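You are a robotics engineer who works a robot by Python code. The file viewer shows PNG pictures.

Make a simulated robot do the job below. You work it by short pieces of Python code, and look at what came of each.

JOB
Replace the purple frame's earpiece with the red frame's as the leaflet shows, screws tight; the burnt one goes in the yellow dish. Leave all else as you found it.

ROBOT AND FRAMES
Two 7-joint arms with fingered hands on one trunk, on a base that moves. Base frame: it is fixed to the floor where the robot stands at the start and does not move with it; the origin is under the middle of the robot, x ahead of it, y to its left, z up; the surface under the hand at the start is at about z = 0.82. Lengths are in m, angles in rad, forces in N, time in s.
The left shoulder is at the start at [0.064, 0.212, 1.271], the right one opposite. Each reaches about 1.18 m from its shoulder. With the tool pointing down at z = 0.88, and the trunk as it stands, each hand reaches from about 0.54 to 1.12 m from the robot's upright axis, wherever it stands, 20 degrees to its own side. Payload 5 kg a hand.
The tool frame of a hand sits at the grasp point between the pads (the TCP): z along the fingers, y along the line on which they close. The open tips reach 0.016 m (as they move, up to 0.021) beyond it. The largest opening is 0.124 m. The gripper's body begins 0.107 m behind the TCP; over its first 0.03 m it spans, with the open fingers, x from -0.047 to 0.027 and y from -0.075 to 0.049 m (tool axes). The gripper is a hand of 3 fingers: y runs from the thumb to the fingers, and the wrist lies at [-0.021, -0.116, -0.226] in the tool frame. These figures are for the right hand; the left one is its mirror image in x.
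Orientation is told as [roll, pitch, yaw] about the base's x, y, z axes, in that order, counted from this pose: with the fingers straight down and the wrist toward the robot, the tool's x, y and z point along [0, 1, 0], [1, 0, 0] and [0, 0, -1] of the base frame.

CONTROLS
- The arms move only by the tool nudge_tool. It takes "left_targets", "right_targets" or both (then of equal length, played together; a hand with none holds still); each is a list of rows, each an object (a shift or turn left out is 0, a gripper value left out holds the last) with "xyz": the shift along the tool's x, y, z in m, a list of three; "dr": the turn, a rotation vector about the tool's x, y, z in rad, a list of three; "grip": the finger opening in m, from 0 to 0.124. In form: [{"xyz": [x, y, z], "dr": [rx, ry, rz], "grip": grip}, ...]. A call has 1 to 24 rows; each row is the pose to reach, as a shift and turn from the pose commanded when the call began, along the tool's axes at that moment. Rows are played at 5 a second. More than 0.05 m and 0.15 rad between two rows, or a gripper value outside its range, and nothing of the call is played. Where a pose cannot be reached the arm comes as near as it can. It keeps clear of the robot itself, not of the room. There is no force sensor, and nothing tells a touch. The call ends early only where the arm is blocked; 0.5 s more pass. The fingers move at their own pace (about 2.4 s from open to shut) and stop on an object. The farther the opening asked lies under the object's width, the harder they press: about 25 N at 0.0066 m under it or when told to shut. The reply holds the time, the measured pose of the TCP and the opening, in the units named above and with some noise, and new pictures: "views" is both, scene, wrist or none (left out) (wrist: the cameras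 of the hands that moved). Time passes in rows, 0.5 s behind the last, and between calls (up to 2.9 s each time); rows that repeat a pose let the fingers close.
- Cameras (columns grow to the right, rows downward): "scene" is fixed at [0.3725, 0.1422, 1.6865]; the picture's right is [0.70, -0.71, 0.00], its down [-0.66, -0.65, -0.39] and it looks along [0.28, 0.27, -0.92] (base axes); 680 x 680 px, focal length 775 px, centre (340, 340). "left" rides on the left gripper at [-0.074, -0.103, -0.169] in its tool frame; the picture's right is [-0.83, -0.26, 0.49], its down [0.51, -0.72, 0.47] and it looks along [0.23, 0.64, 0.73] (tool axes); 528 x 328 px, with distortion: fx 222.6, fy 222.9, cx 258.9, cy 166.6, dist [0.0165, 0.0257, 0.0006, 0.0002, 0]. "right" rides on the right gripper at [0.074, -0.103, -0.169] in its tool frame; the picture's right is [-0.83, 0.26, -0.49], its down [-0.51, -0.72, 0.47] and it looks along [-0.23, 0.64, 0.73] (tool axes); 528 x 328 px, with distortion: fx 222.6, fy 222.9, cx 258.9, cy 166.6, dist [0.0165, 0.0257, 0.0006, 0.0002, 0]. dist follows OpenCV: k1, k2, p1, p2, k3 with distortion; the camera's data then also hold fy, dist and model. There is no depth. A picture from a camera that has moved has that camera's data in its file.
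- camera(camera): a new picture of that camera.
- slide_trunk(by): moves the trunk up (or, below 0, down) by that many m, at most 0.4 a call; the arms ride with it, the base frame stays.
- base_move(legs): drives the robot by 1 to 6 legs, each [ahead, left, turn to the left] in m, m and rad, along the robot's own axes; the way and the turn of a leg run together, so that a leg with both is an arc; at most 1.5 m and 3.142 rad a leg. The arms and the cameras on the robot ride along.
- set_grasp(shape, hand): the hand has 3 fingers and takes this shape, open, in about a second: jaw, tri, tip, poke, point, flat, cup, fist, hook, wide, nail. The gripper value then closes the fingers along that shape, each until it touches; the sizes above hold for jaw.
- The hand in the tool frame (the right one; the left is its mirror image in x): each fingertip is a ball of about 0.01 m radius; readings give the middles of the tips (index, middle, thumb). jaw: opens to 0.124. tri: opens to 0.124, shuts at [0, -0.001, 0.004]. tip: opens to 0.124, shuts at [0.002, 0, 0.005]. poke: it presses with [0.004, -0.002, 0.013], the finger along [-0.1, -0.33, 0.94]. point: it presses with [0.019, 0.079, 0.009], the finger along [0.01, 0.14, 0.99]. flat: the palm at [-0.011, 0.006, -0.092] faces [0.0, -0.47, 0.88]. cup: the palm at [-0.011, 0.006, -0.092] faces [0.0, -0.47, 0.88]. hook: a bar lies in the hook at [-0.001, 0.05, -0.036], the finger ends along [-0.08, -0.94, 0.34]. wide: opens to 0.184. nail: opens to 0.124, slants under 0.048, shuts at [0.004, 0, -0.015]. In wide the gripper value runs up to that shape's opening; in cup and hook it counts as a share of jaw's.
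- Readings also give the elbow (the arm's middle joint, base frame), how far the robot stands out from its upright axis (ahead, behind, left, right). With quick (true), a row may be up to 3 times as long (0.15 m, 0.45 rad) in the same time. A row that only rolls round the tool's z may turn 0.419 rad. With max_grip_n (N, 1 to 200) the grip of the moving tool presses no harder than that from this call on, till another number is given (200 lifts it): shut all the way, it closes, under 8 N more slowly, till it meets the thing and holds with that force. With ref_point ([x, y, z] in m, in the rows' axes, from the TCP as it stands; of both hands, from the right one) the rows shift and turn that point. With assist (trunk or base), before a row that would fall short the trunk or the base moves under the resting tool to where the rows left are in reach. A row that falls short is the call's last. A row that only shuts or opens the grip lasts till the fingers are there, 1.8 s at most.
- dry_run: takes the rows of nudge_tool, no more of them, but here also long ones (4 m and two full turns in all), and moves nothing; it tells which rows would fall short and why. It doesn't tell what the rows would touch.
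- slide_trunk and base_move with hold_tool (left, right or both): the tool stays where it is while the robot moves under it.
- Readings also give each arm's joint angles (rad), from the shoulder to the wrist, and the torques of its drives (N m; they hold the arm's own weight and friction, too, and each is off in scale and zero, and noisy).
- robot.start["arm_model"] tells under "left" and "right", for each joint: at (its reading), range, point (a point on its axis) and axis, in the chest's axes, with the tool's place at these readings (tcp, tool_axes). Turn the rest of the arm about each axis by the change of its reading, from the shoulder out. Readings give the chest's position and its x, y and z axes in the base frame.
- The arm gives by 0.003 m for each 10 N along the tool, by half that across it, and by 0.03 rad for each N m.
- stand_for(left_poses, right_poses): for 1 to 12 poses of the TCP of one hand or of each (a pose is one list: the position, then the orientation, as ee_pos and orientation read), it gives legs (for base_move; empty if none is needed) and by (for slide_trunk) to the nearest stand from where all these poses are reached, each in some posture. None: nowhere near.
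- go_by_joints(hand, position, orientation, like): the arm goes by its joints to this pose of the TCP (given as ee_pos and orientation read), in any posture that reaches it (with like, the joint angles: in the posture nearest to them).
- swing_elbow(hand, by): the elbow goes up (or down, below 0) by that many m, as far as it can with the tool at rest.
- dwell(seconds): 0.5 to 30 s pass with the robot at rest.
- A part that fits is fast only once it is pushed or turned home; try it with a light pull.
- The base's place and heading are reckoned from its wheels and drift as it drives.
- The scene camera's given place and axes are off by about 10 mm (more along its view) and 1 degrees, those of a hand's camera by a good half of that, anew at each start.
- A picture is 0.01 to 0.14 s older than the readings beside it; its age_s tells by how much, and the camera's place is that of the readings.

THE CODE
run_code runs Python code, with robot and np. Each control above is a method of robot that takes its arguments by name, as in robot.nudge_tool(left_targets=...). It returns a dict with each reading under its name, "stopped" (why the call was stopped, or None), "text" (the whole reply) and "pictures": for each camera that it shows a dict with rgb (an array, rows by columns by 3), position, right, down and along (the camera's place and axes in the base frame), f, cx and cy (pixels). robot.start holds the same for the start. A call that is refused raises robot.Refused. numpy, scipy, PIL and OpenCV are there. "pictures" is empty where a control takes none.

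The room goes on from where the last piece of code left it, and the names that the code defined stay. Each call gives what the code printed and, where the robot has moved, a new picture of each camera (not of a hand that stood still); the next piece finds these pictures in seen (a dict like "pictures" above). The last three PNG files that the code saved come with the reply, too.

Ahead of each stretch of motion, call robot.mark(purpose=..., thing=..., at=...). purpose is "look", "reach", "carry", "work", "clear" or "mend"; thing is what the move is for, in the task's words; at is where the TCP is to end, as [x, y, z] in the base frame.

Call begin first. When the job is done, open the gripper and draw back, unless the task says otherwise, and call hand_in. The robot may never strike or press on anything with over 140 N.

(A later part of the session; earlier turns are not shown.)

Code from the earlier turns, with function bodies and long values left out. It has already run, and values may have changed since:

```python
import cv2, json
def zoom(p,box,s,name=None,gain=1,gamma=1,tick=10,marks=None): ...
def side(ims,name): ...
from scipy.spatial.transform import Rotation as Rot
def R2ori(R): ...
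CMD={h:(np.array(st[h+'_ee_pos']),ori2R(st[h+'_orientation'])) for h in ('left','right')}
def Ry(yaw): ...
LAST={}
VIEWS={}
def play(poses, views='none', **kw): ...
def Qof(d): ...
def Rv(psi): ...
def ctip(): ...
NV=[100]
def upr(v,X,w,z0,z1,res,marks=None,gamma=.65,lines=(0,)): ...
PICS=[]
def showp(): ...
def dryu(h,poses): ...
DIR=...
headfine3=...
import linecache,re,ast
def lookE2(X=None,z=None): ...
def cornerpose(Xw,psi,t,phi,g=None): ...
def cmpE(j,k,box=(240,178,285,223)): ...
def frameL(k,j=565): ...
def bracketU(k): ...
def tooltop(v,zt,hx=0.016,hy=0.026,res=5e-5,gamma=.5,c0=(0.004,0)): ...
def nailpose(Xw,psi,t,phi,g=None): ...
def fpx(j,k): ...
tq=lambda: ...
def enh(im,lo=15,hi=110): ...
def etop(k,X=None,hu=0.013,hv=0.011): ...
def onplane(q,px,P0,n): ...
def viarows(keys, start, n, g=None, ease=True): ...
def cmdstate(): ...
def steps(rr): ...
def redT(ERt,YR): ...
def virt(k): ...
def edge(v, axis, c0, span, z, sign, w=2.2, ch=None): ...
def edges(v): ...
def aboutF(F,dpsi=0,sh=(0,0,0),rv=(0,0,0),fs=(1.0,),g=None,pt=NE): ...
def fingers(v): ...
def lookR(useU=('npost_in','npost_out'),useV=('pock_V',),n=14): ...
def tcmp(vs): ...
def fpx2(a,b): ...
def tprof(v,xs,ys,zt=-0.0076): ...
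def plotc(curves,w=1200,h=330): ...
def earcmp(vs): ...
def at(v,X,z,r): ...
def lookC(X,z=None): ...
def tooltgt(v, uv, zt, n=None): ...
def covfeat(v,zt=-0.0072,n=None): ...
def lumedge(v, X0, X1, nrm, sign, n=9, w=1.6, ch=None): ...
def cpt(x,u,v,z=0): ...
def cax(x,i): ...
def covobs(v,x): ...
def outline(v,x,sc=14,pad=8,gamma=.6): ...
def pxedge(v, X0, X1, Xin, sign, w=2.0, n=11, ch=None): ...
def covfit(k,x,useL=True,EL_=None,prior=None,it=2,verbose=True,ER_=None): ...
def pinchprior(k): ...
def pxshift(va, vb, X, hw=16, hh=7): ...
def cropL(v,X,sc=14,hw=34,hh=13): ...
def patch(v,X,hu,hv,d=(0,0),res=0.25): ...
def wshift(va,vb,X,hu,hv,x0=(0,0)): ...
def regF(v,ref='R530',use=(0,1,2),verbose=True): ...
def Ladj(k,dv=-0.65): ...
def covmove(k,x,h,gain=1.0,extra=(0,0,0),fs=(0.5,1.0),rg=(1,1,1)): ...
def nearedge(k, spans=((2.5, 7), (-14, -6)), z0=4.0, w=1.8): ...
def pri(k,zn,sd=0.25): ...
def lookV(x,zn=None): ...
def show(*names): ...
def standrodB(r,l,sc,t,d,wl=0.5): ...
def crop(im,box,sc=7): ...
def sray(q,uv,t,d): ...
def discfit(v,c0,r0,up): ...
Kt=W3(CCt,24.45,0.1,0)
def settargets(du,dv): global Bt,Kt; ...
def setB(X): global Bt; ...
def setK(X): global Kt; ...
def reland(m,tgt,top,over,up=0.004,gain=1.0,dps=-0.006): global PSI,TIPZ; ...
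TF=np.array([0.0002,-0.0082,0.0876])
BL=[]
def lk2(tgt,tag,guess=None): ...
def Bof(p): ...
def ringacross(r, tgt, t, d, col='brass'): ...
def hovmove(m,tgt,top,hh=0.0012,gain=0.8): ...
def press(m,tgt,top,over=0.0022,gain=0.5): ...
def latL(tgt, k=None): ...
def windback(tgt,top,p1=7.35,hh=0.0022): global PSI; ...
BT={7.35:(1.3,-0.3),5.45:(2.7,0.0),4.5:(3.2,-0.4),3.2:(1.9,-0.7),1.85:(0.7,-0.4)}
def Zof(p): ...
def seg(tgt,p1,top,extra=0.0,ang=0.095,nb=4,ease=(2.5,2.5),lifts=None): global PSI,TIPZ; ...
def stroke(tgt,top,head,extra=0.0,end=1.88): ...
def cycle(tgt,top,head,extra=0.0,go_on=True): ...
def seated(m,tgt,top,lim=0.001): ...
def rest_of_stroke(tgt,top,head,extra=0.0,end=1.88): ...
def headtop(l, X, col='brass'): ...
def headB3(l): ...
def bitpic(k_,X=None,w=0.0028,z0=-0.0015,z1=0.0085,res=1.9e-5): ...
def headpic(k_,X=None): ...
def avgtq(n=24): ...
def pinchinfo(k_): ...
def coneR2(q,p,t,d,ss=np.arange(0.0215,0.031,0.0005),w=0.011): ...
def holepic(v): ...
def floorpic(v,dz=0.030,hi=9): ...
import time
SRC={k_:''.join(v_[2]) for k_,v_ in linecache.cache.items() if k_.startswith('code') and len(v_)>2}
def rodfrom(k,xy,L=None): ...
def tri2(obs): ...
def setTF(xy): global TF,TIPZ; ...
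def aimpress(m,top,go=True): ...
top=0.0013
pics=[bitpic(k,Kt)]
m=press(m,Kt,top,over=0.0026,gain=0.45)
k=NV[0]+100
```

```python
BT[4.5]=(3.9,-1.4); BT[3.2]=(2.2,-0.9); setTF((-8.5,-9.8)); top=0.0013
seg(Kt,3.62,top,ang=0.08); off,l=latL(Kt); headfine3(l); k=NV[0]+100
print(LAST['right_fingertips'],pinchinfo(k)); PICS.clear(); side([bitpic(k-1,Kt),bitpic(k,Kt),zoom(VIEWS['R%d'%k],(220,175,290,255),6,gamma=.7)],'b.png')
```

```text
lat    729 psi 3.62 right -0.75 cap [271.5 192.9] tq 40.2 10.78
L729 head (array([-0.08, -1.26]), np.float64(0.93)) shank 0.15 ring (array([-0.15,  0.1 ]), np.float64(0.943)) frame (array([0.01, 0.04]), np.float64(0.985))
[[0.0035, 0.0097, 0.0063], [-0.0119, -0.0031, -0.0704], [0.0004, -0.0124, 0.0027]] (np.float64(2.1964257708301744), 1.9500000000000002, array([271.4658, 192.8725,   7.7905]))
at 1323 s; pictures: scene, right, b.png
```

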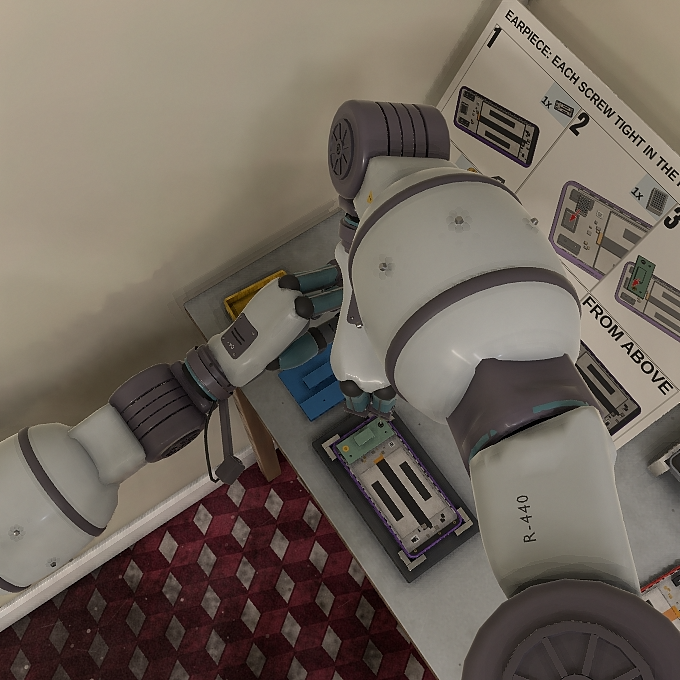

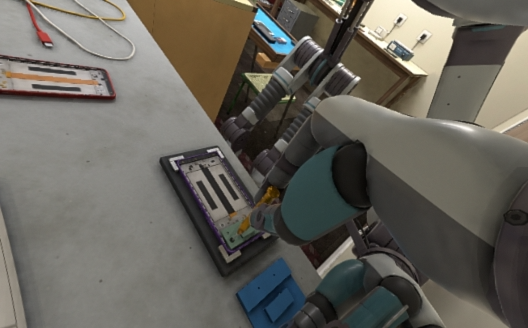

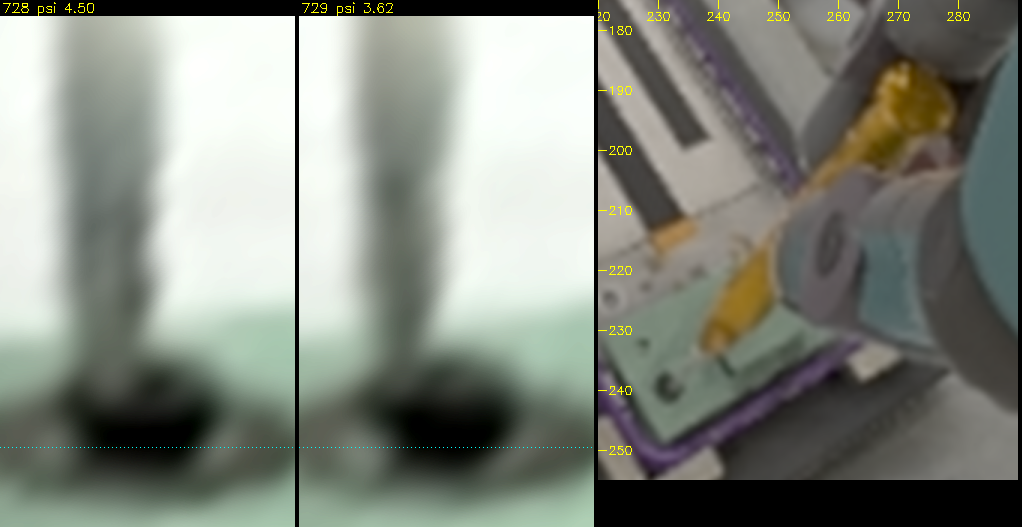

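```python
BT[3.62]=(3.0,-0.4); BT[3.2]=(2.4,-0.3); BT[1.85]=(0.7,-0.3)
seg(Kt,2.8,top,ang=0.08,nb=3); m=lk2(Kt,'turn',Kt+[0,0,top]); k=NV[0]+100; headfine3('L%d'%k)
print(LAST['right_fingertips'],pinchinfo(k)); showp(); side([bitpic(k-1,Kt),bitpic(k,Kt),zoom(VIEWS['R%d'%k],(220,175,290,255),6,gamma=.7)],'b.png')
```

```text
turn   730 t1326 psi 2.80 tip [ 1.4 -3.6  0.1] tool [ -7.1 -12.2  86.6] pinch [0.9 1.9] bias [ 1.4 -1.8 -1.3] lean [ 0.037 -0.04 ] el 1.20 q6 1.70
       lumped [ 3.3 -3.9 -1. ] tool norm [ -7.3 -12.1] cap [271.9 192.6] tq 46.15 13.94
L730 head (array([ 0.  , -1.26]), np.float64(0.925)) shank 0.02 ring (array([0.34, 0.21]), np.float64(0.834)) frame (array([0.01, 0.16]), np.float64(0.99))
[[0.0035, 0.0097, 0.0063], [-0.0119, -0.0031, -0.0704], [0.0011, -0.0123, 0.0031]] (np.float64(2.388817536900529), 2.3, array([271.8743, 192.6472,   7.1392]))
at 1326 s; pictures: scene, right, a.png, b.png
```

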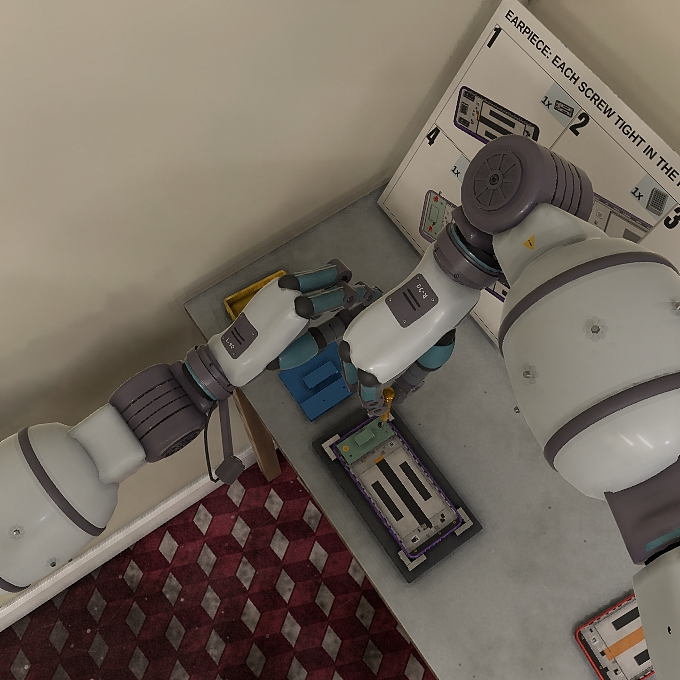

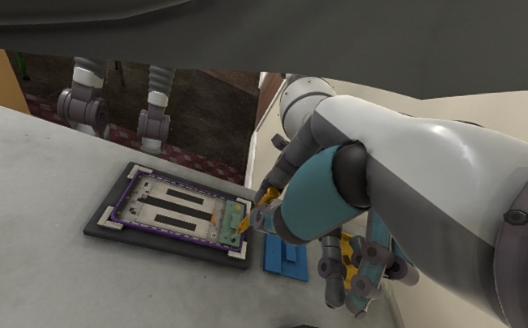

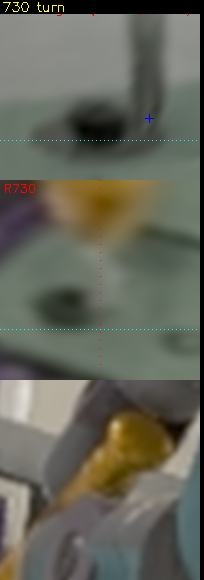

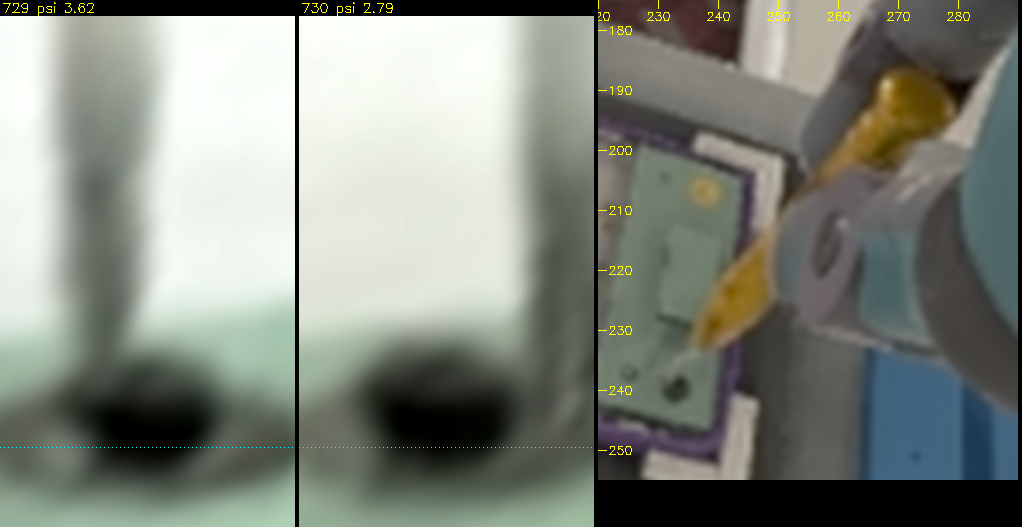

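```python
robot.mark(purpose='mend',thing='black screw',at=[float(x) for x in Kt+[0,0,0.09]])
setTF((-7.9,-10.5)); top=0.0013; BT[7.35]=(1.2,-1.4)
m=windback(Kt,top,hh=0.002); k=NV[0]+100; headfine3('L%d'%k); print(pinchinfo(k), LAST['right_fingertips'], LAST['stopped']); showp(); side([bitpic(k,Kt),bitpic(720,Kt)],'b.png')
```

```text
!! t: 1327.5
left_ee_pos: [0.6562, 0.3804, 0.9047]
left_orientation: [-0.548, -1.135, 0.255]
left_finger_gap: 0.0038
left_shape: tip
left_fingertips: [[-0.0025, 0.0124, 0.0052], [0.0138, -0.0036, -0.0566], [-0.001, -0.0132, 0.004]]
left_joint angles: [0.255, 0.59, 0.012, 1.881, 0.4, 0.18, 0.419]
left_joint torques: [13.69, 19.87, 9.85, 15.27, 0.25, 1.96, 0.08]
left_elbow: [-0.0257, 0.5071, 0.8646]
right_ee_pos: [0.581, 0.2837, 0.9393]
right_orientation: [0.111, -0.117, -2.541]
right_finger_gap: 0.0008
right_shape: tip
right_fingertips: [[0.0035, 0.0097, 0.0063], [-0.0119, -0.0031, -0.0704], [0.0011, -0.0123, 0.0031]]
right_joint angles: [2.019, -0.407, -2.016, 0.724, -0.946, 2.012, 0.532]
right_joint torques: [43.97, 1.51, 10.85, -5.31, 0.57, 1.57, 0.41]
right_elbow: [0.4406, 0.0401, 1.2535]
right hand out of reach, approached as far as the arm can: row 6 (row 6: joint 2, 6 at its end (1 is at the shoulder); short by 0.002 m and 0.192 rad)
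right joints allow a turn about the tool's z of: [2.618, 0.0]
trunk travel left (down, up): [-0.457, 0.106]
robot x, y, heading: [-0.0519, 0.0263, 0.003]
stands out: [0.799, 0.26, 0.563, 0.298]
chest position: [-0.0056, 0.0292, 1.2738]
chest axes: [[0.9071, 0.0046, -0.4209], [-0.0053, 1.0, -0.0003], [0.4209, 0.0025, 0.9071]]
back   731 t1328 psi 7.35 tip [ 1.4 -3.2  6.6] tool [-7.6 -9.4 87.3] pinch [ 1.4 -0. ] bias [ 2.4 -5.8  0.8] lean [-0.003 -0.004] el 1.25 q6 2.01
       lumped [ 2.6 -4.6  0.7] tool norm [-7.5 -9.5] cap [270.8 194.7] tq 43.97 10.85
L731 head (array([-0.06, -1.13]), np.float64(0.957)) shank 0.07 ring (array([0.03, 0.13]), np.float64(0.979)) frame (array([0.05, 0.08]), np.float64(0.993))
(np.float64(2.0086443033641306), 2.3, array([270.8368, 194.6558,   8.6079])) [[0.0035, 0.0097, 0.0063], [-0.0119, -0.0031, -0.0704], [0.0011, -0.0123, 0.0031]] None
at 1328 s; pictures: scene, right, a.png, b.png
```

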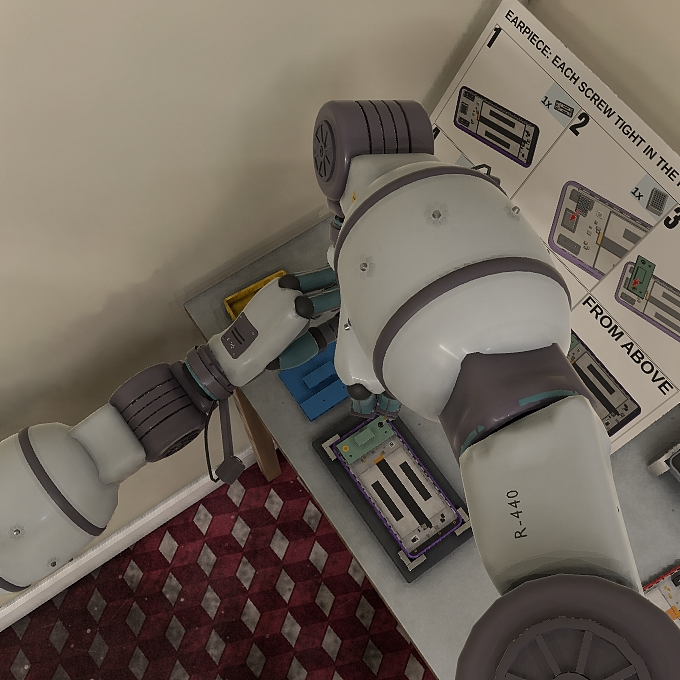

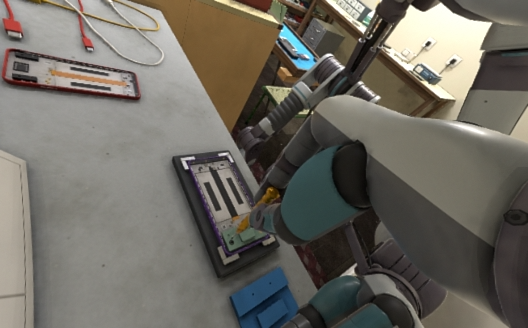

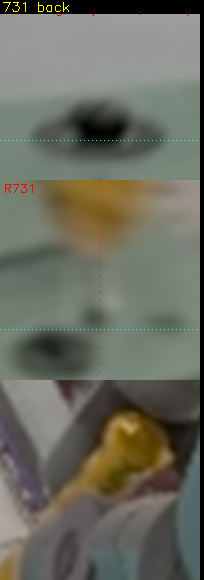

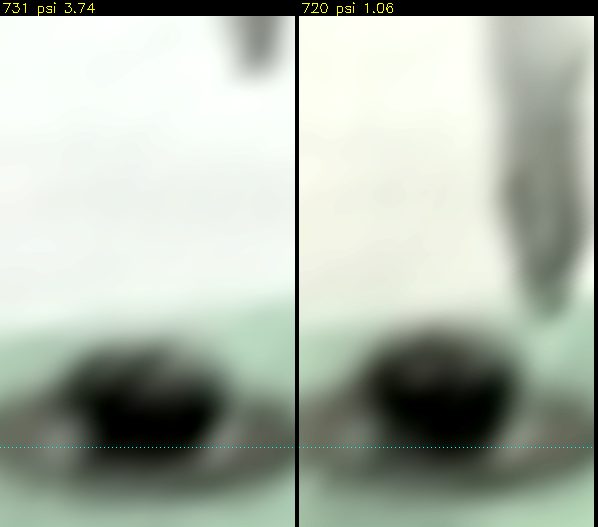

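```python
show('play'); print(np.round(CMD['right'][0],4),np.round(R2ori(CMD['right'][1]),3),LAST['right_ee_pos'],LAST['right_orientation'])
P0,R0_=CMD['right']; setTF((-7.6,-9.6))
def Rmix(p,f):
    # f=0: driver upright, f=1: the hand's attitude of the first strokes
    dd=(1-f)*DIR+f*np.array([-0.055,-0.092,0.994]); return Ry(p)@Qof(dd/np.linalg.norm(dd))
def wb2(p0,p1=7.35,f=0.8,hh=0.002,n=17):
    c0=ctip(); pe=p1+0.06; g=np.r_[Kt[:2]-Bof(p1),Kt[2]+top+hh+0.0026]; up=g+[0,0,0.003]
    i=np.arange(1,n+1); w=np.minimum(1,np.minimum(i/4,(n+1-i)/4)); F=np.cumsum(w)/w.sum(); rows=[]; dR=Rot.from_matrix(CMD['right'][1]@Rv(p0).T).as_rotvec()
    for k_,x in zip(i,F):
        p=p0+(pe-p0)*x; ff=f*min(1,k_/2)*np.clip((7.0-p)/1.2,0,1); Rr=Rot.from_rotvec(dR*max(0,1-k_/3)).as_matrix()@Rmix(p,ff); c=c0+(up-c0)*min(1,k_/4); rows.append((c-Rr@TF,Rr,None))
    return rows+[(c-Rv(p)@TF,Rv(p),None) for c,p in((up+(g-up)*0.55,pe-0.03),(g,p1))]
rows=wb2(3.74); print(dryu('right',rows))
```

```text
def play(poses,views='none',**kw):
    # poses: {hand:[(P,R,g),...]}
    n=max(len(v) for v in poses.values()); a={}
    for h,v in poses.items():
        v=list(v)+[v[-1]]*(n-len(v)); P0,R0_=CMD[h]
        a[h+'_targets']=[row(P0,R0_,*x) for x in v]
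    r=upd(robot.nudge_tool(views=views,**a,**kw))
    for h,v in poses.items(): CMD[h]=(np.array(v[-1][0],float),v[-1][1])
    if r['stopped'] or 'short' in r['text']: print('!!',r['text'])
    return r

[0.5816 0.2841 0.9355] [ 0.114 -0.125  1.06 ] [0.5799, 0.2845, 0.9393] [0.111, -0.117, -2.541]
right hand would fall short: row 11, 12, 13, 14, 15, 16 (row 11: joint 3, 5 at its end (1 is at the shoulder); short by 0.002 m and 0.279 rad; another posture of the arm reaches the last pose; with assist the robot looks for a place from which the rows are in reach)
at 1328 s; pictures: scene
```

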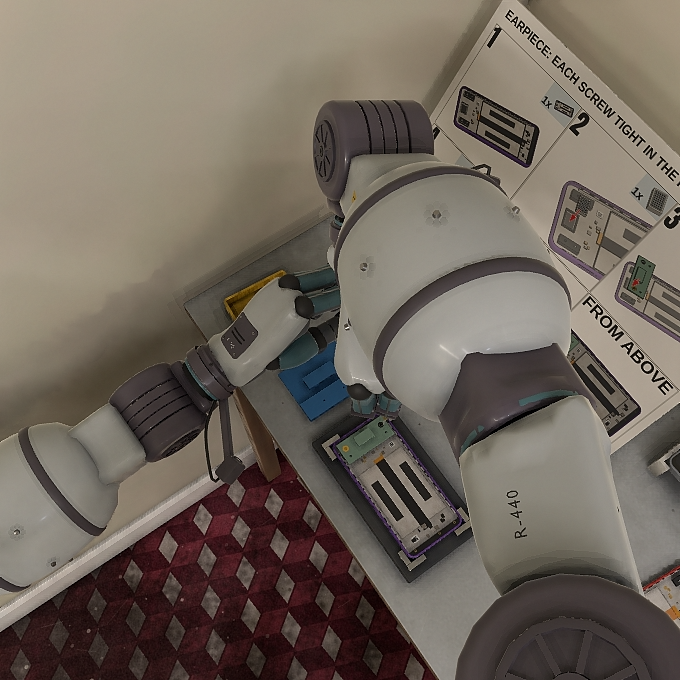

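```python
hits=[(k_,ln) for k_ in sorted(SRC,key=lambda s:int(s[4:])) for ln in SRC[k_].split('\n') if re.search(r"CMD\[('right'|h|hand)\]\s*=[^=]",ln)]
for h_ in hits[-14:]: print(h_[0],h_[1][:420])
for k_ in (720,721,726,727,730,731):
    p=VIEWS['R%d'%k_]; print(k_,[x for x in p.keys() if x not in('rgb','fl','spl')][:20] if k_==720 else '',np.round(p['tcp'][0],4),np.round(R2ori(p['tcp'][1]),3), np.round(p['cmd'][0],4) if 'cmd' in p else '', np.round(R2ori(p['cmd'][1]),3) if 'cmd' in p else '')
```

```text
code7     for h,v in poses.items(): CMD[h]=(np.array(v[-1][0],float),v[-1][1])
code158 Pm,Rm=VIEWS['R255']['tcp']; CMD['right']=(Pm.copy(),Rm.copy())
code174 CMD['right']=(CMD['right'][0]+np.array([-1.0,0,-2.5])*1e-3,CMD['right'][1])
code217 CMD['right']=meas('right')
code227     for h in('left','right'): CMD[h]=meas(h)
code250 for h in CMD: CMD[h]=(CMD[h][0]+OFF,CMD[h][1])
code575 sv=CMD['right']; CMD['right']=up[-1][:2]
code575 rowsU=up+nailpath([(N0_+[0,0,0.015],Rint(R0_1,R1,.15)),(N1_+[0,0,0.006],Rint(R0_1,R1,.8)),(N1_,R1)],14,0.0125); CMD['right']=sv
720 ['position', 'right', 'down', 'along', 'f', 'cx', 'cy', 'fy', 'dist', 'model', 'age_s', 'cam', 'tcp', 'cmd', 'tips', 'log', 'raw'] [0.5837 0.282  0.9354] [ 0.128 -0.096  1.065] [0.5816 0.284  0.9354] [ 0.127 -0.097  1.061]
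721  [0.586  0.2813 0.9357] [ 0.128 -0.096  1.064] [0.5837 0.2845 0.9351] [ 0.127 -0.097  1.061]
726  [0.5781 0.2851 0.9355] [ 0.107 -0.12  -1.789] [0.5764 0.2877 0.9349] [ 0.108 -0.122 -1.79 ]
727  [0.5778 0.2854 0.9346] [ 0.107 -0.119 -1.787] [0.5763 0.2875 0.9335] [ 0.108 -0.122 -1.79 ]
730  [0.5824 0.2845 0.9317] [ 0.123 -0.12   2.791] [0.5804 0.2862 0.9306] [ 0.121 -0.117  2.793]
731  [0.5794 0.284  0.9384] [ 0.11  -0.118 -2.539] [0.5816 0.2841 0.9355] [ 0.114 -0.125  1.06 ]
at 1328 s; pictures: none, as the robot has not moved
```

```python
print(robot.dry_run(right_targets=[{'xyz':[0,0,0]}])['text'][:200])
Pm,Rm=VIEWS['R731']['tcp']; CMD['right']=(Pm-np.array([0.0017,-0.0022,0.0007]),Rm.copy()); PSI=3.745; BL.pop()
for f,n in((0.8,17),(1.0,20),(0.5,20)):
    rows=wb2(3.745,f=f,n=n); print(f,n,dryu('right',rows))
```

```text
every row is in reach
right fingertips at the last pose, as now bent (base frame): [[0.575, 0.274, 0.934], [0.579, 0.305, 1.007], [0.592, 0.289, 0.934]]
0.8 17 every row is in reach
1.0 20 every row is in reach
0.5 20 every row is in reach
at 1328 s; pictures: scene
```

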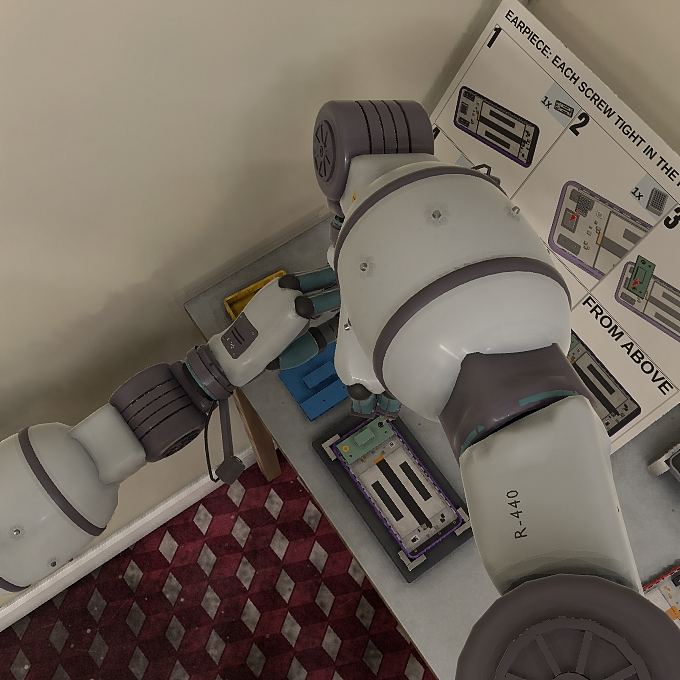

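```python
rows=wb2(3.745,f=0.8,n=19,hh=0.003); r=play({'right':rows},quick=True); PSI=7.35
m=lk2(Kt,'back',Kt+[0,0,top+0.003]); k=NV[0]+100; headfine3('L%d'%k); print(pinchinfo(k),LAST['right_fingertips'],LAST['stopped']); p=VIEWS['R%d'%k]; print(np.round((p['tcp'][0]-p['cmd'][0])*1e3,1),np.round(Rot.from_matrix(p['tcp'][1]@p['cmd'][1].T).as_rotvec(),3)); showp(); side([bitpic(k,Kt),bitpic(720,Kt)],'b.png')
```

```text
back   732 t1332 psi 7.35 tip [ 1.3 -0.1  5.3] tool [-8.3 -9.  88.2] pinch [1.5 0.1] bias [ 1.6 -1.9 -0.4] lean [0.007 0.003] el 1.29 q6 0.53
       lumped [ 2.5 -1.5 -1.6] tool norm [-7.9 -9.4] cap [270.6 194.5] tq 43.17 19.34
L732 head (array([ 0. , -1.1]), np.float64(0.962)) shank 0.06 ring (array([-0.01,  0.23]), np.float64(0.972)) frame (array([0.03, 0.19]), np.float64(0.993))
(np.float64(2.1740542613656686), 2.3, array([270.605 , 194.4813,   7.6146])) [[0.0035, 0.0097, 0.0063], [-0.0119, -0.0031, -0.0704], [0.0011, -0.0123, 0.0031]] None
[ 1.8 -3.3  1.5] [-0.002  0.002  0.003]
at 1332 s; pictures: scene, right, a.png, b.png
```

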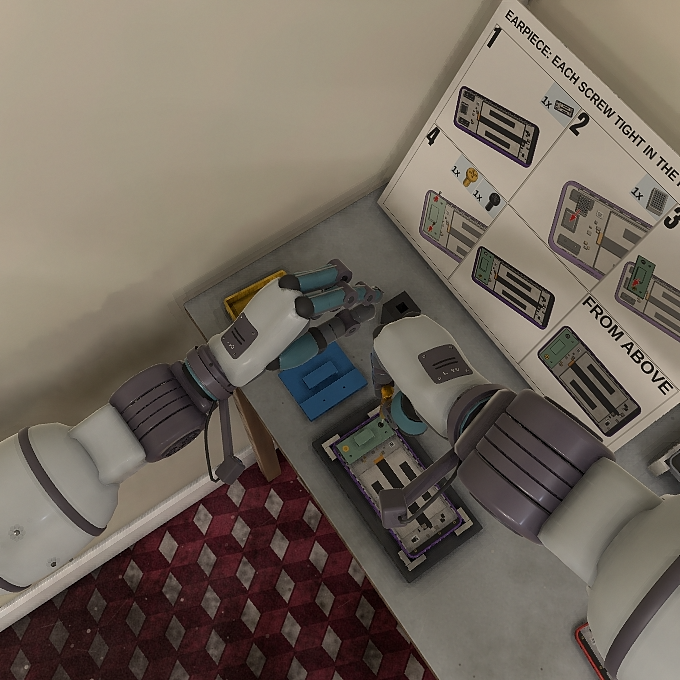

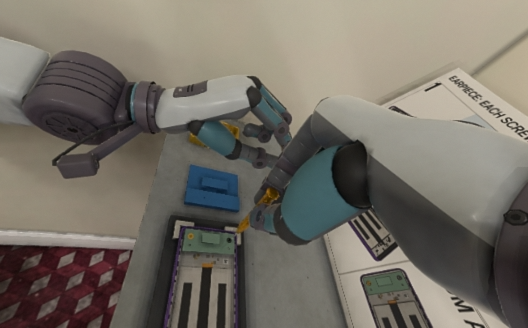

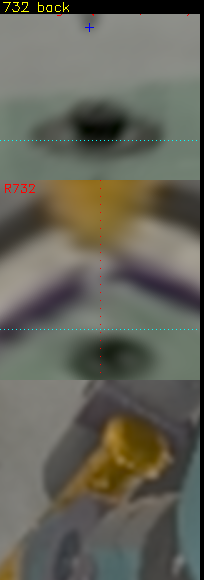

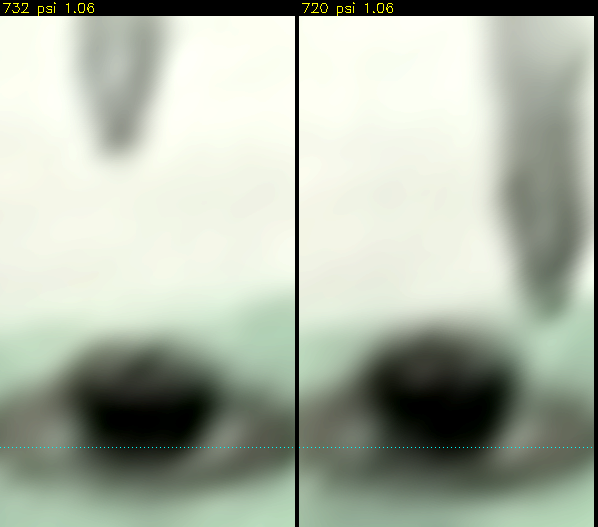

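```python
CMD['right']=(CMD['right'][0]+np.array([0.0003,-0.0005,0.001]),CMD['right'][1]); setTF((-7.9,-9.4)); top=0.0012
robot.mark(purpose='work',thing='black screw',at=[float(x) for x in Kt+[0,0,0.089]])
m=hovmove(m,Kt,top,0.0011,gain=0.6); k=NV[0]+100; headfine3('L%d'%k); showp()
def headpicK(k_):
    im=upr('L%d'%k_,Kt,0.0024,-0.0004,0.0028,1.7e-5,None,lines=(),gamma=1.0).astype(np.float32); g=im.mean(2); g=g/np.median(g[20:40,:20]); im=np.clip((g-0.1)/0.6,0,1)*255; im=np.ascontiguousarray(np.repeat(im[...,None],3,2).astype(np.uint8)); im=cv2.resize(im,None,fx=0.75,fy=2.0); im[:36]=0
    cv2.putText(im,'%d'%k_,(2,22),0,.6,(255,255,0),1); return im
side([headpicK(j) for j in(720,725,726,730,731,732)],'b.png')
```

```text
hover  733 t1333 psi 7.35 tip [ 1.  -0.5  1.7] tool [-8.7 -8.7 89. ] pinch [1.  0.9] bias [ 1.4 -2.  -1.3] lean [ 0.002 -0.001] el 1.29 q6 0.53
       lumped [ 2.3 -1.5 -3.2] tool norm [-8.1 -9.4] cap [270.8 194.5] tq 42.82 19.13
L733 head (array([-0.07, -1.08]), np.float64(0.942)) shank 0.05 ring (array([-0.12,  0.24]), np.float64(0.951)) frame (array([-0.01,  0.15]), np.float64(0.992))
at 1333 s; pictures: scene, right, a.png, b.png
```

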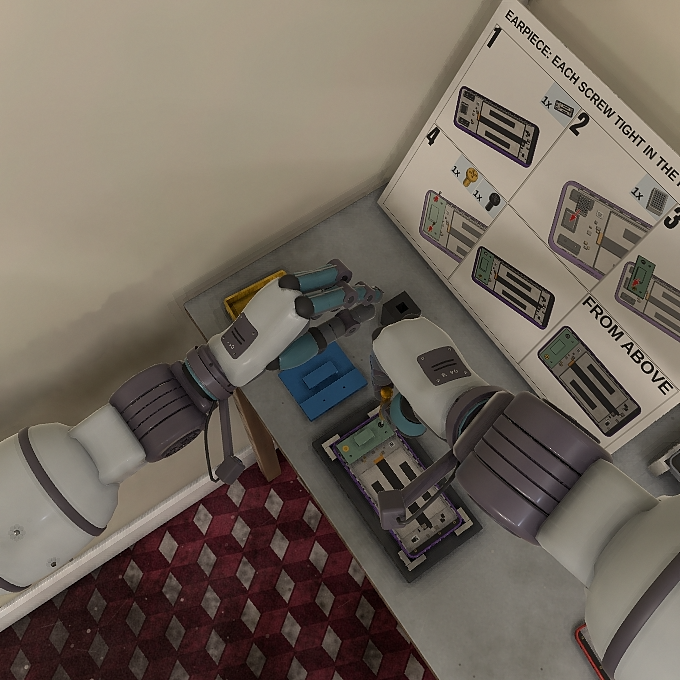

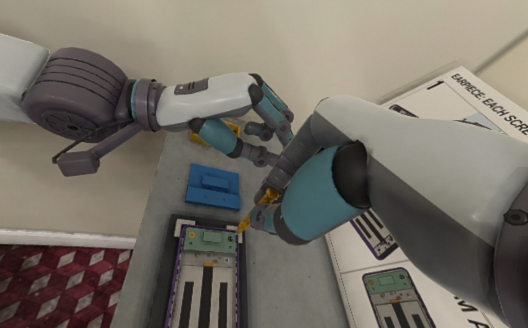

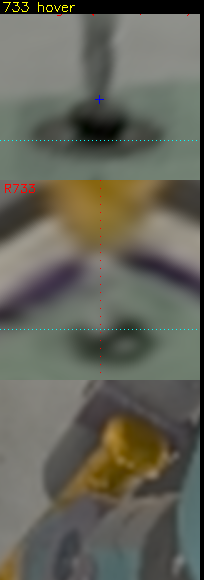

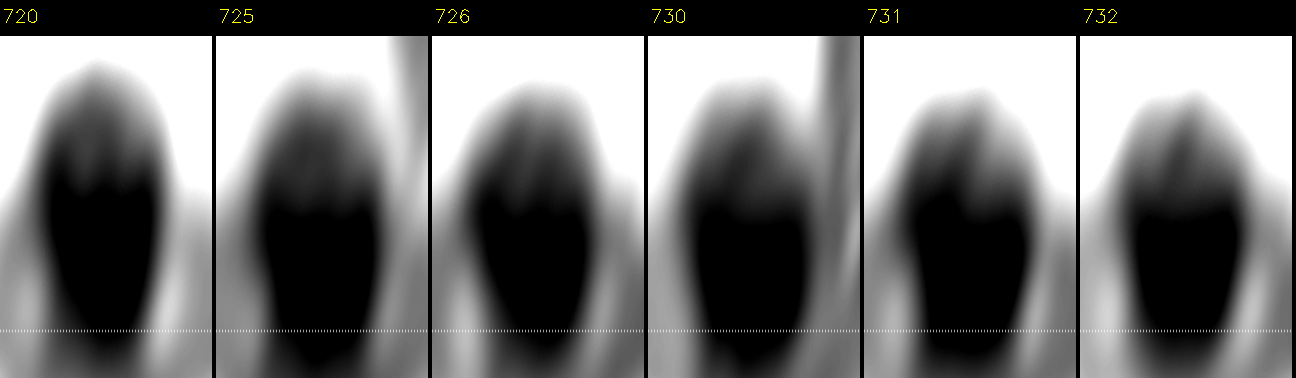

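```python
m=hovmove(m,Kt,top,0.0010,gain=0.75); k=NV[0]+100; pics=[bitpic(k,Kt)]
if np.linalg.norm((m[0]-Kt)[:2])<0.00055:
    m=press(m,Kt,top,over=0.0028,gain=0.3); k=NV[0]+100; headfine3('L%d'%k); pics.append(bitpic(k,Kt))
showp(); side(pics,'b.png')
```

```text
hover  734 t1334 psi 7.35 tip [ 0.4 -0.2  1.7] tool [-9.4 -9.1 87.9] pinch [0.9 0.6] bias [ 1.1 -1.3 -2.7] lean [ 0.01  -0.004] el 1.29 q6 0.53
       lumped [ 2.5 -1.6 -3.7] tool norm [-9.1 -9.4] cap [270.8 194.5] tq 41.36 18.93
press  735 t1334 psi 7.35 tip [ 0.6 -0.3  1.5] tool [-9.4 -9.2 87.8] pinch [0.9 0.2] bias [ 1.4 -1.2  0.3] lean [ 0.012 -0.002] el 1.29 q6 0.53
       lumped [ 2.8 -1.7 -0.6] tool norm [-9.2 -9.5] cap [270.9 194.6] tq 40.38 16.34
L735 head (array([-0.05, -1.2 ]), np.float64(0.936)) shank 0.1 ring (array([-0.08,  0.19]), np.float64(0.95)) frame (array([0.01, 0.13]), np.float64(0.992))
at 1334 s; pictures: scene, a.png, b.png
```

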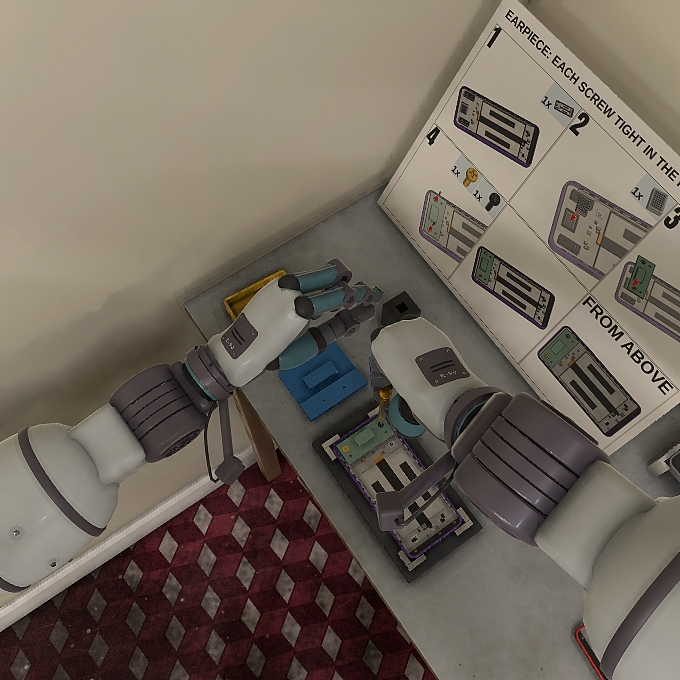

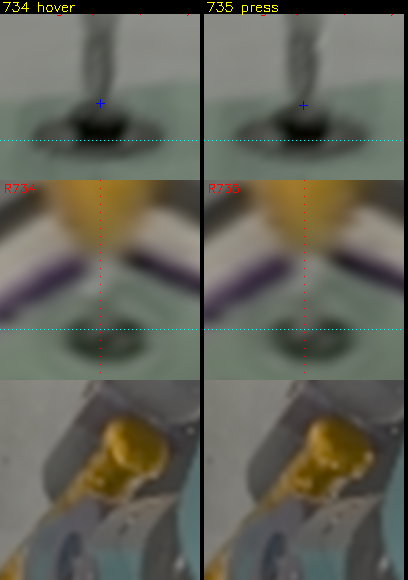

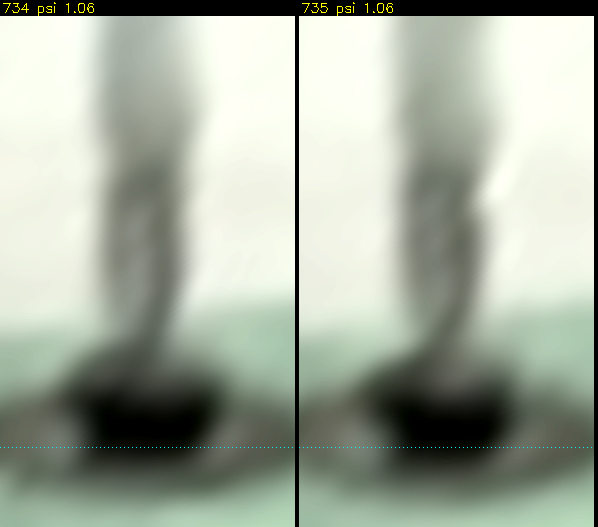

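```python
BT[7.35]=(2.1,-1.4); BT[5.45]=(3.1,0.0); setTF((-8.0,-9.7))
seg(Kt,6.4,top,extra=0.0002,ang=0.08); m=lk2(Kt,'turn',Kt+[0,0,top]); k=NV[0]+100; headfine3('L%d'%k); pics=[bitpic(k,Kt)]; print(LAST['right_fingertips'],LAST['right_joint torques'])
if seated(m,Kt,top,0.0008):
    seg(Kt,5.45,top,extra=0.0002,ang=0.08); m=lk2(Kt,'turn',Kt+[0,0,top]); k=NV[0]+100; headfine3('L%d'%k); pics.append(bitpic(k,Kt)); print(LAST['right_fingertips'],LAST['right_joint torques'])
print(pinchinfo(k)); showp(); side(pics,'b.png')
```

```text
turn   736 t1338 psi 6.40 tip [ 0.5 -0.6  1.4] tool [-9.5 -8.3 88.6] pinch [ 1.8 -0.5] bias [ 1.4 -0.1  2. ] lean [ 0.026 -0.015] el 1.21 q6 1.42
       lumped [ 3.1 -1.3  0.5] tool norm [-9.  -8.9] cap [271.2 193.5] tq 37.48 16.12
L736 head (array([-0.04, -1.38]), np.float64(0.927)) shank -0.18 ring (array([-0.07,  0.11]), np.float64(0.956)) frame (array([0.04, 0.09]), np.float64(0.988))
[[0.0032, 0.0089, 0.0057], [-0.0119, -0.0031, -0.0704], [0.0002, -0.0131, 0.0025]] [37.48, 0.58, 16.12, 0.27, -0.44, 0.3, 0.24]
turn   737 t1341 psi 5.45 tip [ 0.5 -0.7  1.2] tool [-8.2 -9.5 87.7] pinch [ 1.9 -0.9] bias [ 3.5 -0.4  1.3] lean [ 0.005 -0.01 ] el 1.20 q6 2.01
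       lumped [ 3.6 -0.7  0.6] tool norm [-8.  -9.8] cap [272.  192.8] tq 36.36 14.7
L737 head (array([ 0.02, -1.51]), np.float64(0.928)) shank 0.08 ring (array([-0.08,  0.07]), np.float64(0.944)) frame (array([0.07, 0.12]), np.float64(0.985))
[[0.0032, 0.0089, 0.0057], [-0.0119, -0.0031, -0.0704], [0.0002, -0.0131, 0.0025]] [36.36, -0.24, 14.7, 0.21, 0.04, 0.67, 0.21]
(np.float64(2.5221136449894512), 1.7000000000000002, array([272.0253, 192.8382,   6.9281]))
at 1341 s; pictures: scene, right, a.png, b.png
```

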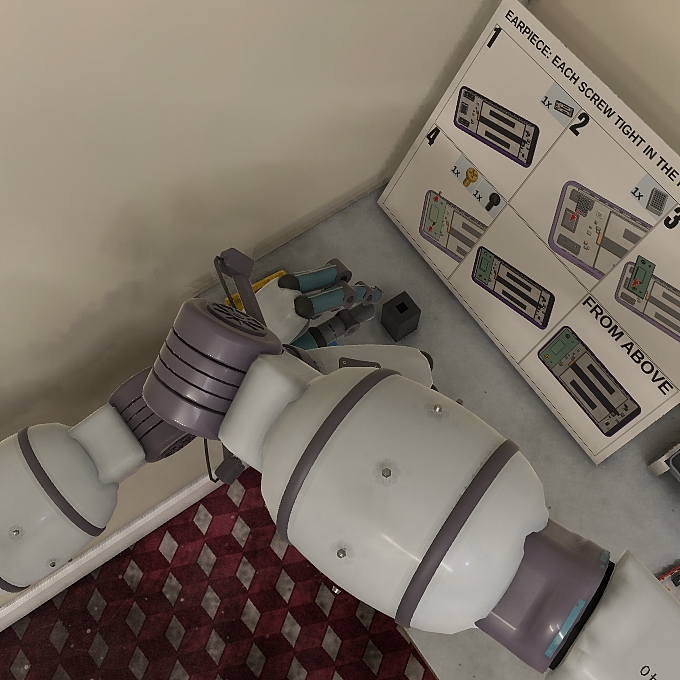

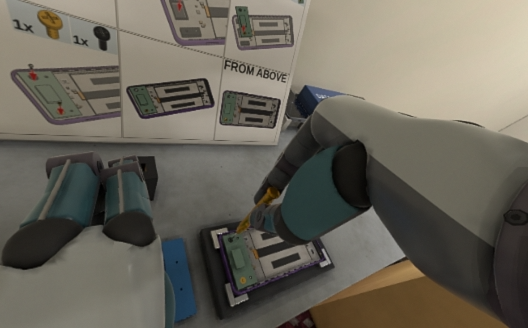

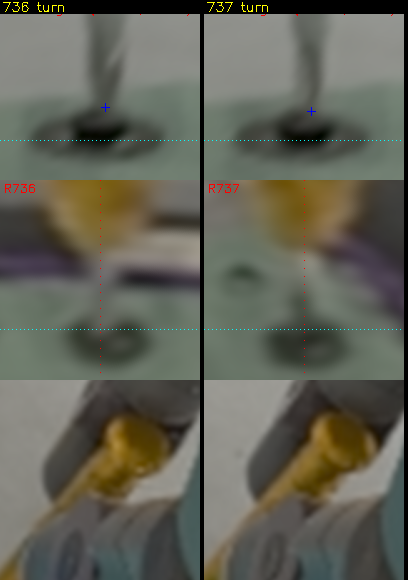

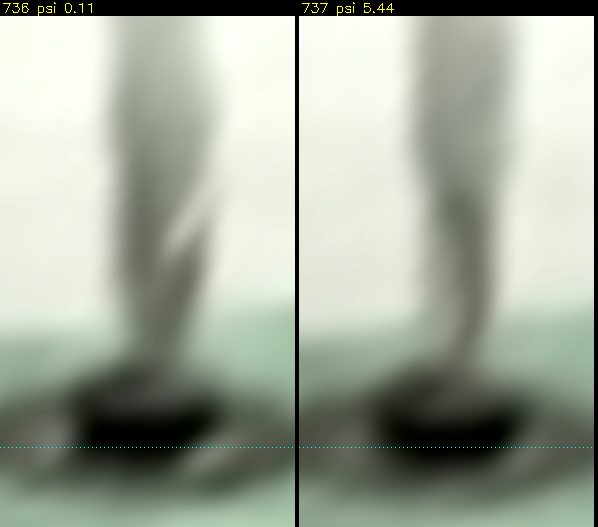

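```python
BT[5.45]=(3.4,-0.5); BT[4.5]=(4.4,-1.3); top=0.0011
seg(Kt,4.5,top,extra=0.0002,ang=0.08); m=lk2(Kt,'turn',Kt+[0,0,top]); k=NV[0]+100; headfine3('L%d'%k); print(LAST['right_fingertips'],LAST['right_joint torques'],pinchinfo(k))
showp(); side([bitpic(724,Kt),bitpic(728,Kt),bitpic(k-1,Kt),bitpic(k,Kt)],'b.png')
```

```text
turn   738 t1344 psi 4.50 tip [-0.5 -0.9  1.1] tool [-8.  -9.3 87.3] pinch [ 1.9 -0.5] bias [ 4.  -1.7  1.2] lean [-0.004 -0.013] el 1.27 q6 2.02
       lumped [ 3.9 -2.2  0.9] tool norm [-7.8 -9.4] cap [271.8 192.9] tq 35.71 12.33
L738 head (array([ 0.08, -1.45]), np.float64(0.914)) shank -0.15 ring (array([-0.03,  0.06]), np.float64(0.956)) frame (array([0.04, 0.05]), np.float64(0.989))
[[0.0032, 0.0089, 0.0057], [-0.0119, -0.0031, -0.0704], [0.0002, -0.0131, 0.0025]] [35.71, 2.36, 12.33, -3.09, 0.25, 0.8, 0.13] (np.float64(2.6866751365665014), 1.7000000000000002, array([271.7538, 192.9462,   6.9651]))
at 1344 s; pictures: scene, right, a.png, b.png
```

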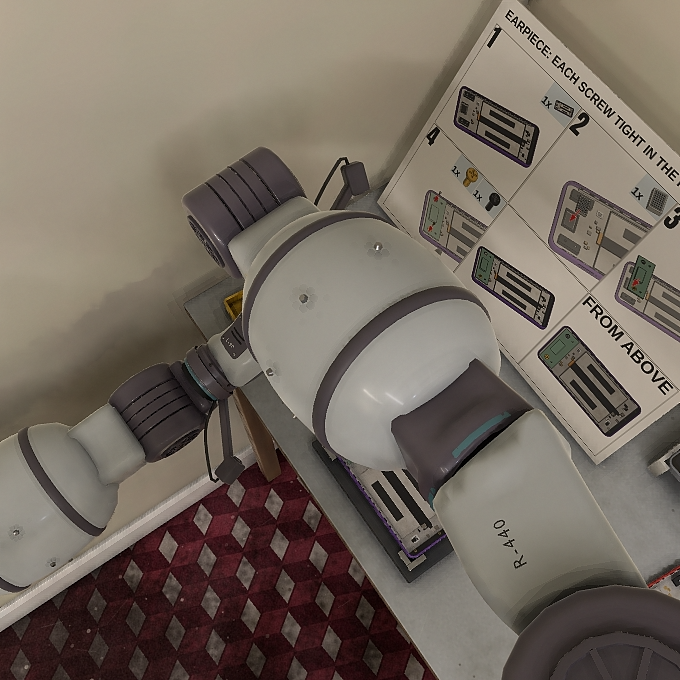

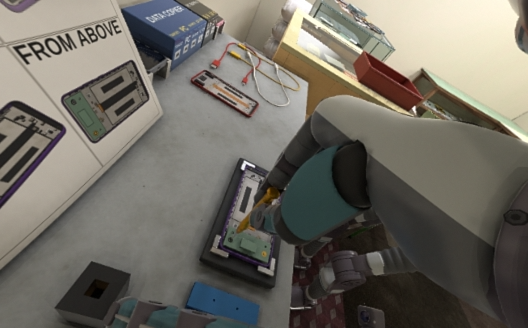

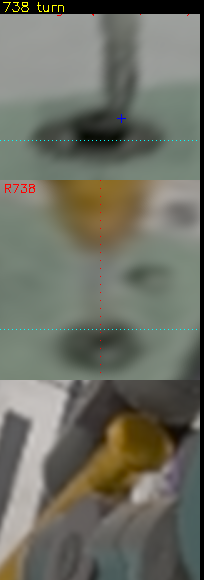

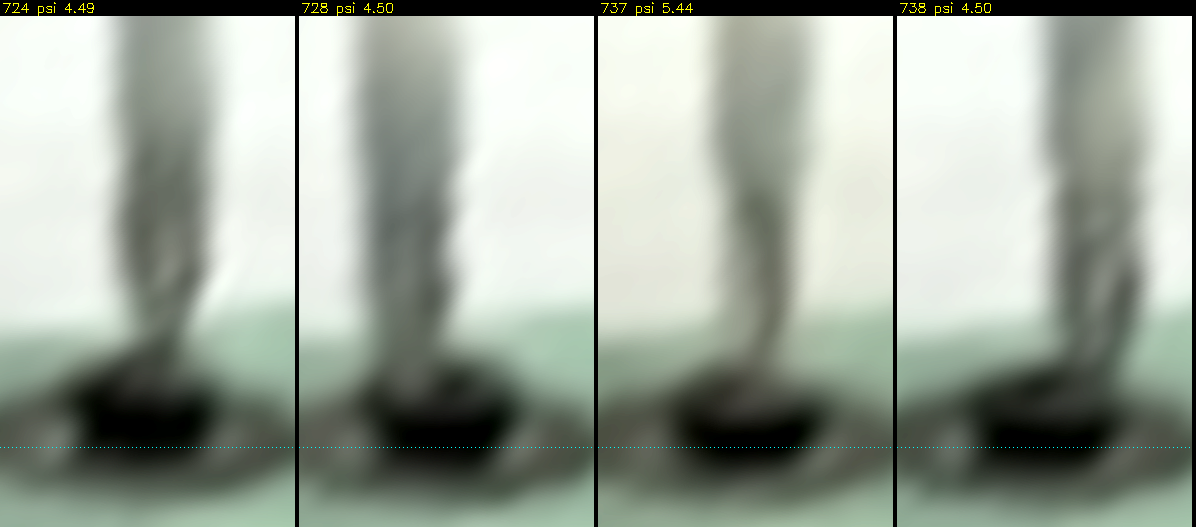

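```python
def wb3(p0,p1=7.35,f=0.6,hh=0.002,n=13):
    c0=ctip(); s0=c0+[0,0,0.0055]; R0_=CMD['right'][1]; sv=CMD['right']; CMD['right']=(s0-R0_@TF,R0_); rows=wb2(p0,p1,f,hh,n); CMD['right']=sv
    return [(s0-R0_@TF,R0_,None)]+rows
setTF((-8.1,-9.5)); BT[7.35]=(2.2,-1.4); rows=wb3(4.5,hh=0.0018); txt=dryu('right',rows); print(txt)
if 'every row' in txt:
    r=play({'right':rows},quick=True); PSI=7.35
    m=lk2(Kt,'back',Kt+[0,0,top+0.002]); k=NV[0]+100; headfine3('L%d'%k); print(pinchinfo(k),LAST['right_fingertips'],LAST['stopped'],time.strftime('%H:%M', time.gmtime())); showp(); side([bitpic(732,Kt),bitpic(k,Kt),headpicK(732),headpicK(k)],'b.png')
```

```text
every row is in reach
back   739 t1348 psi 7.35 tip [-0.2  0.3  3. ] tool [-8.7 -9.5 87.4] pinch [ 1.3 -0.1] bias [ 1.4 -0.9 -2. ] lean [0.    0.003] el 1.30 q6 0.50
       lumped [ 2.  -1.1 -2.5] tool norm [-8.6 -9.6] cap [270.7 194.6] tq 43.31 20.09
L739 head (array([-0.02, -1.27]), np.float64(0.941)) shank 0.05 ring (array([0.01, 0.23]), np.float64(0.964)) frame (array([0.06, 0.18]), np.float64(0.993))
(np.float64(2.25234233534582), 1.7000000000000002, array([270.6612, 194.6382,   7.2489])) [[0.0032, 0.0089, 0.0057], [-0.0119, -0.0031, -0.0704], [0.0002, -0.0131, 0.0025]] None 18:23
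at 1348 s; pictures: scene, right, a.png, b.png
```

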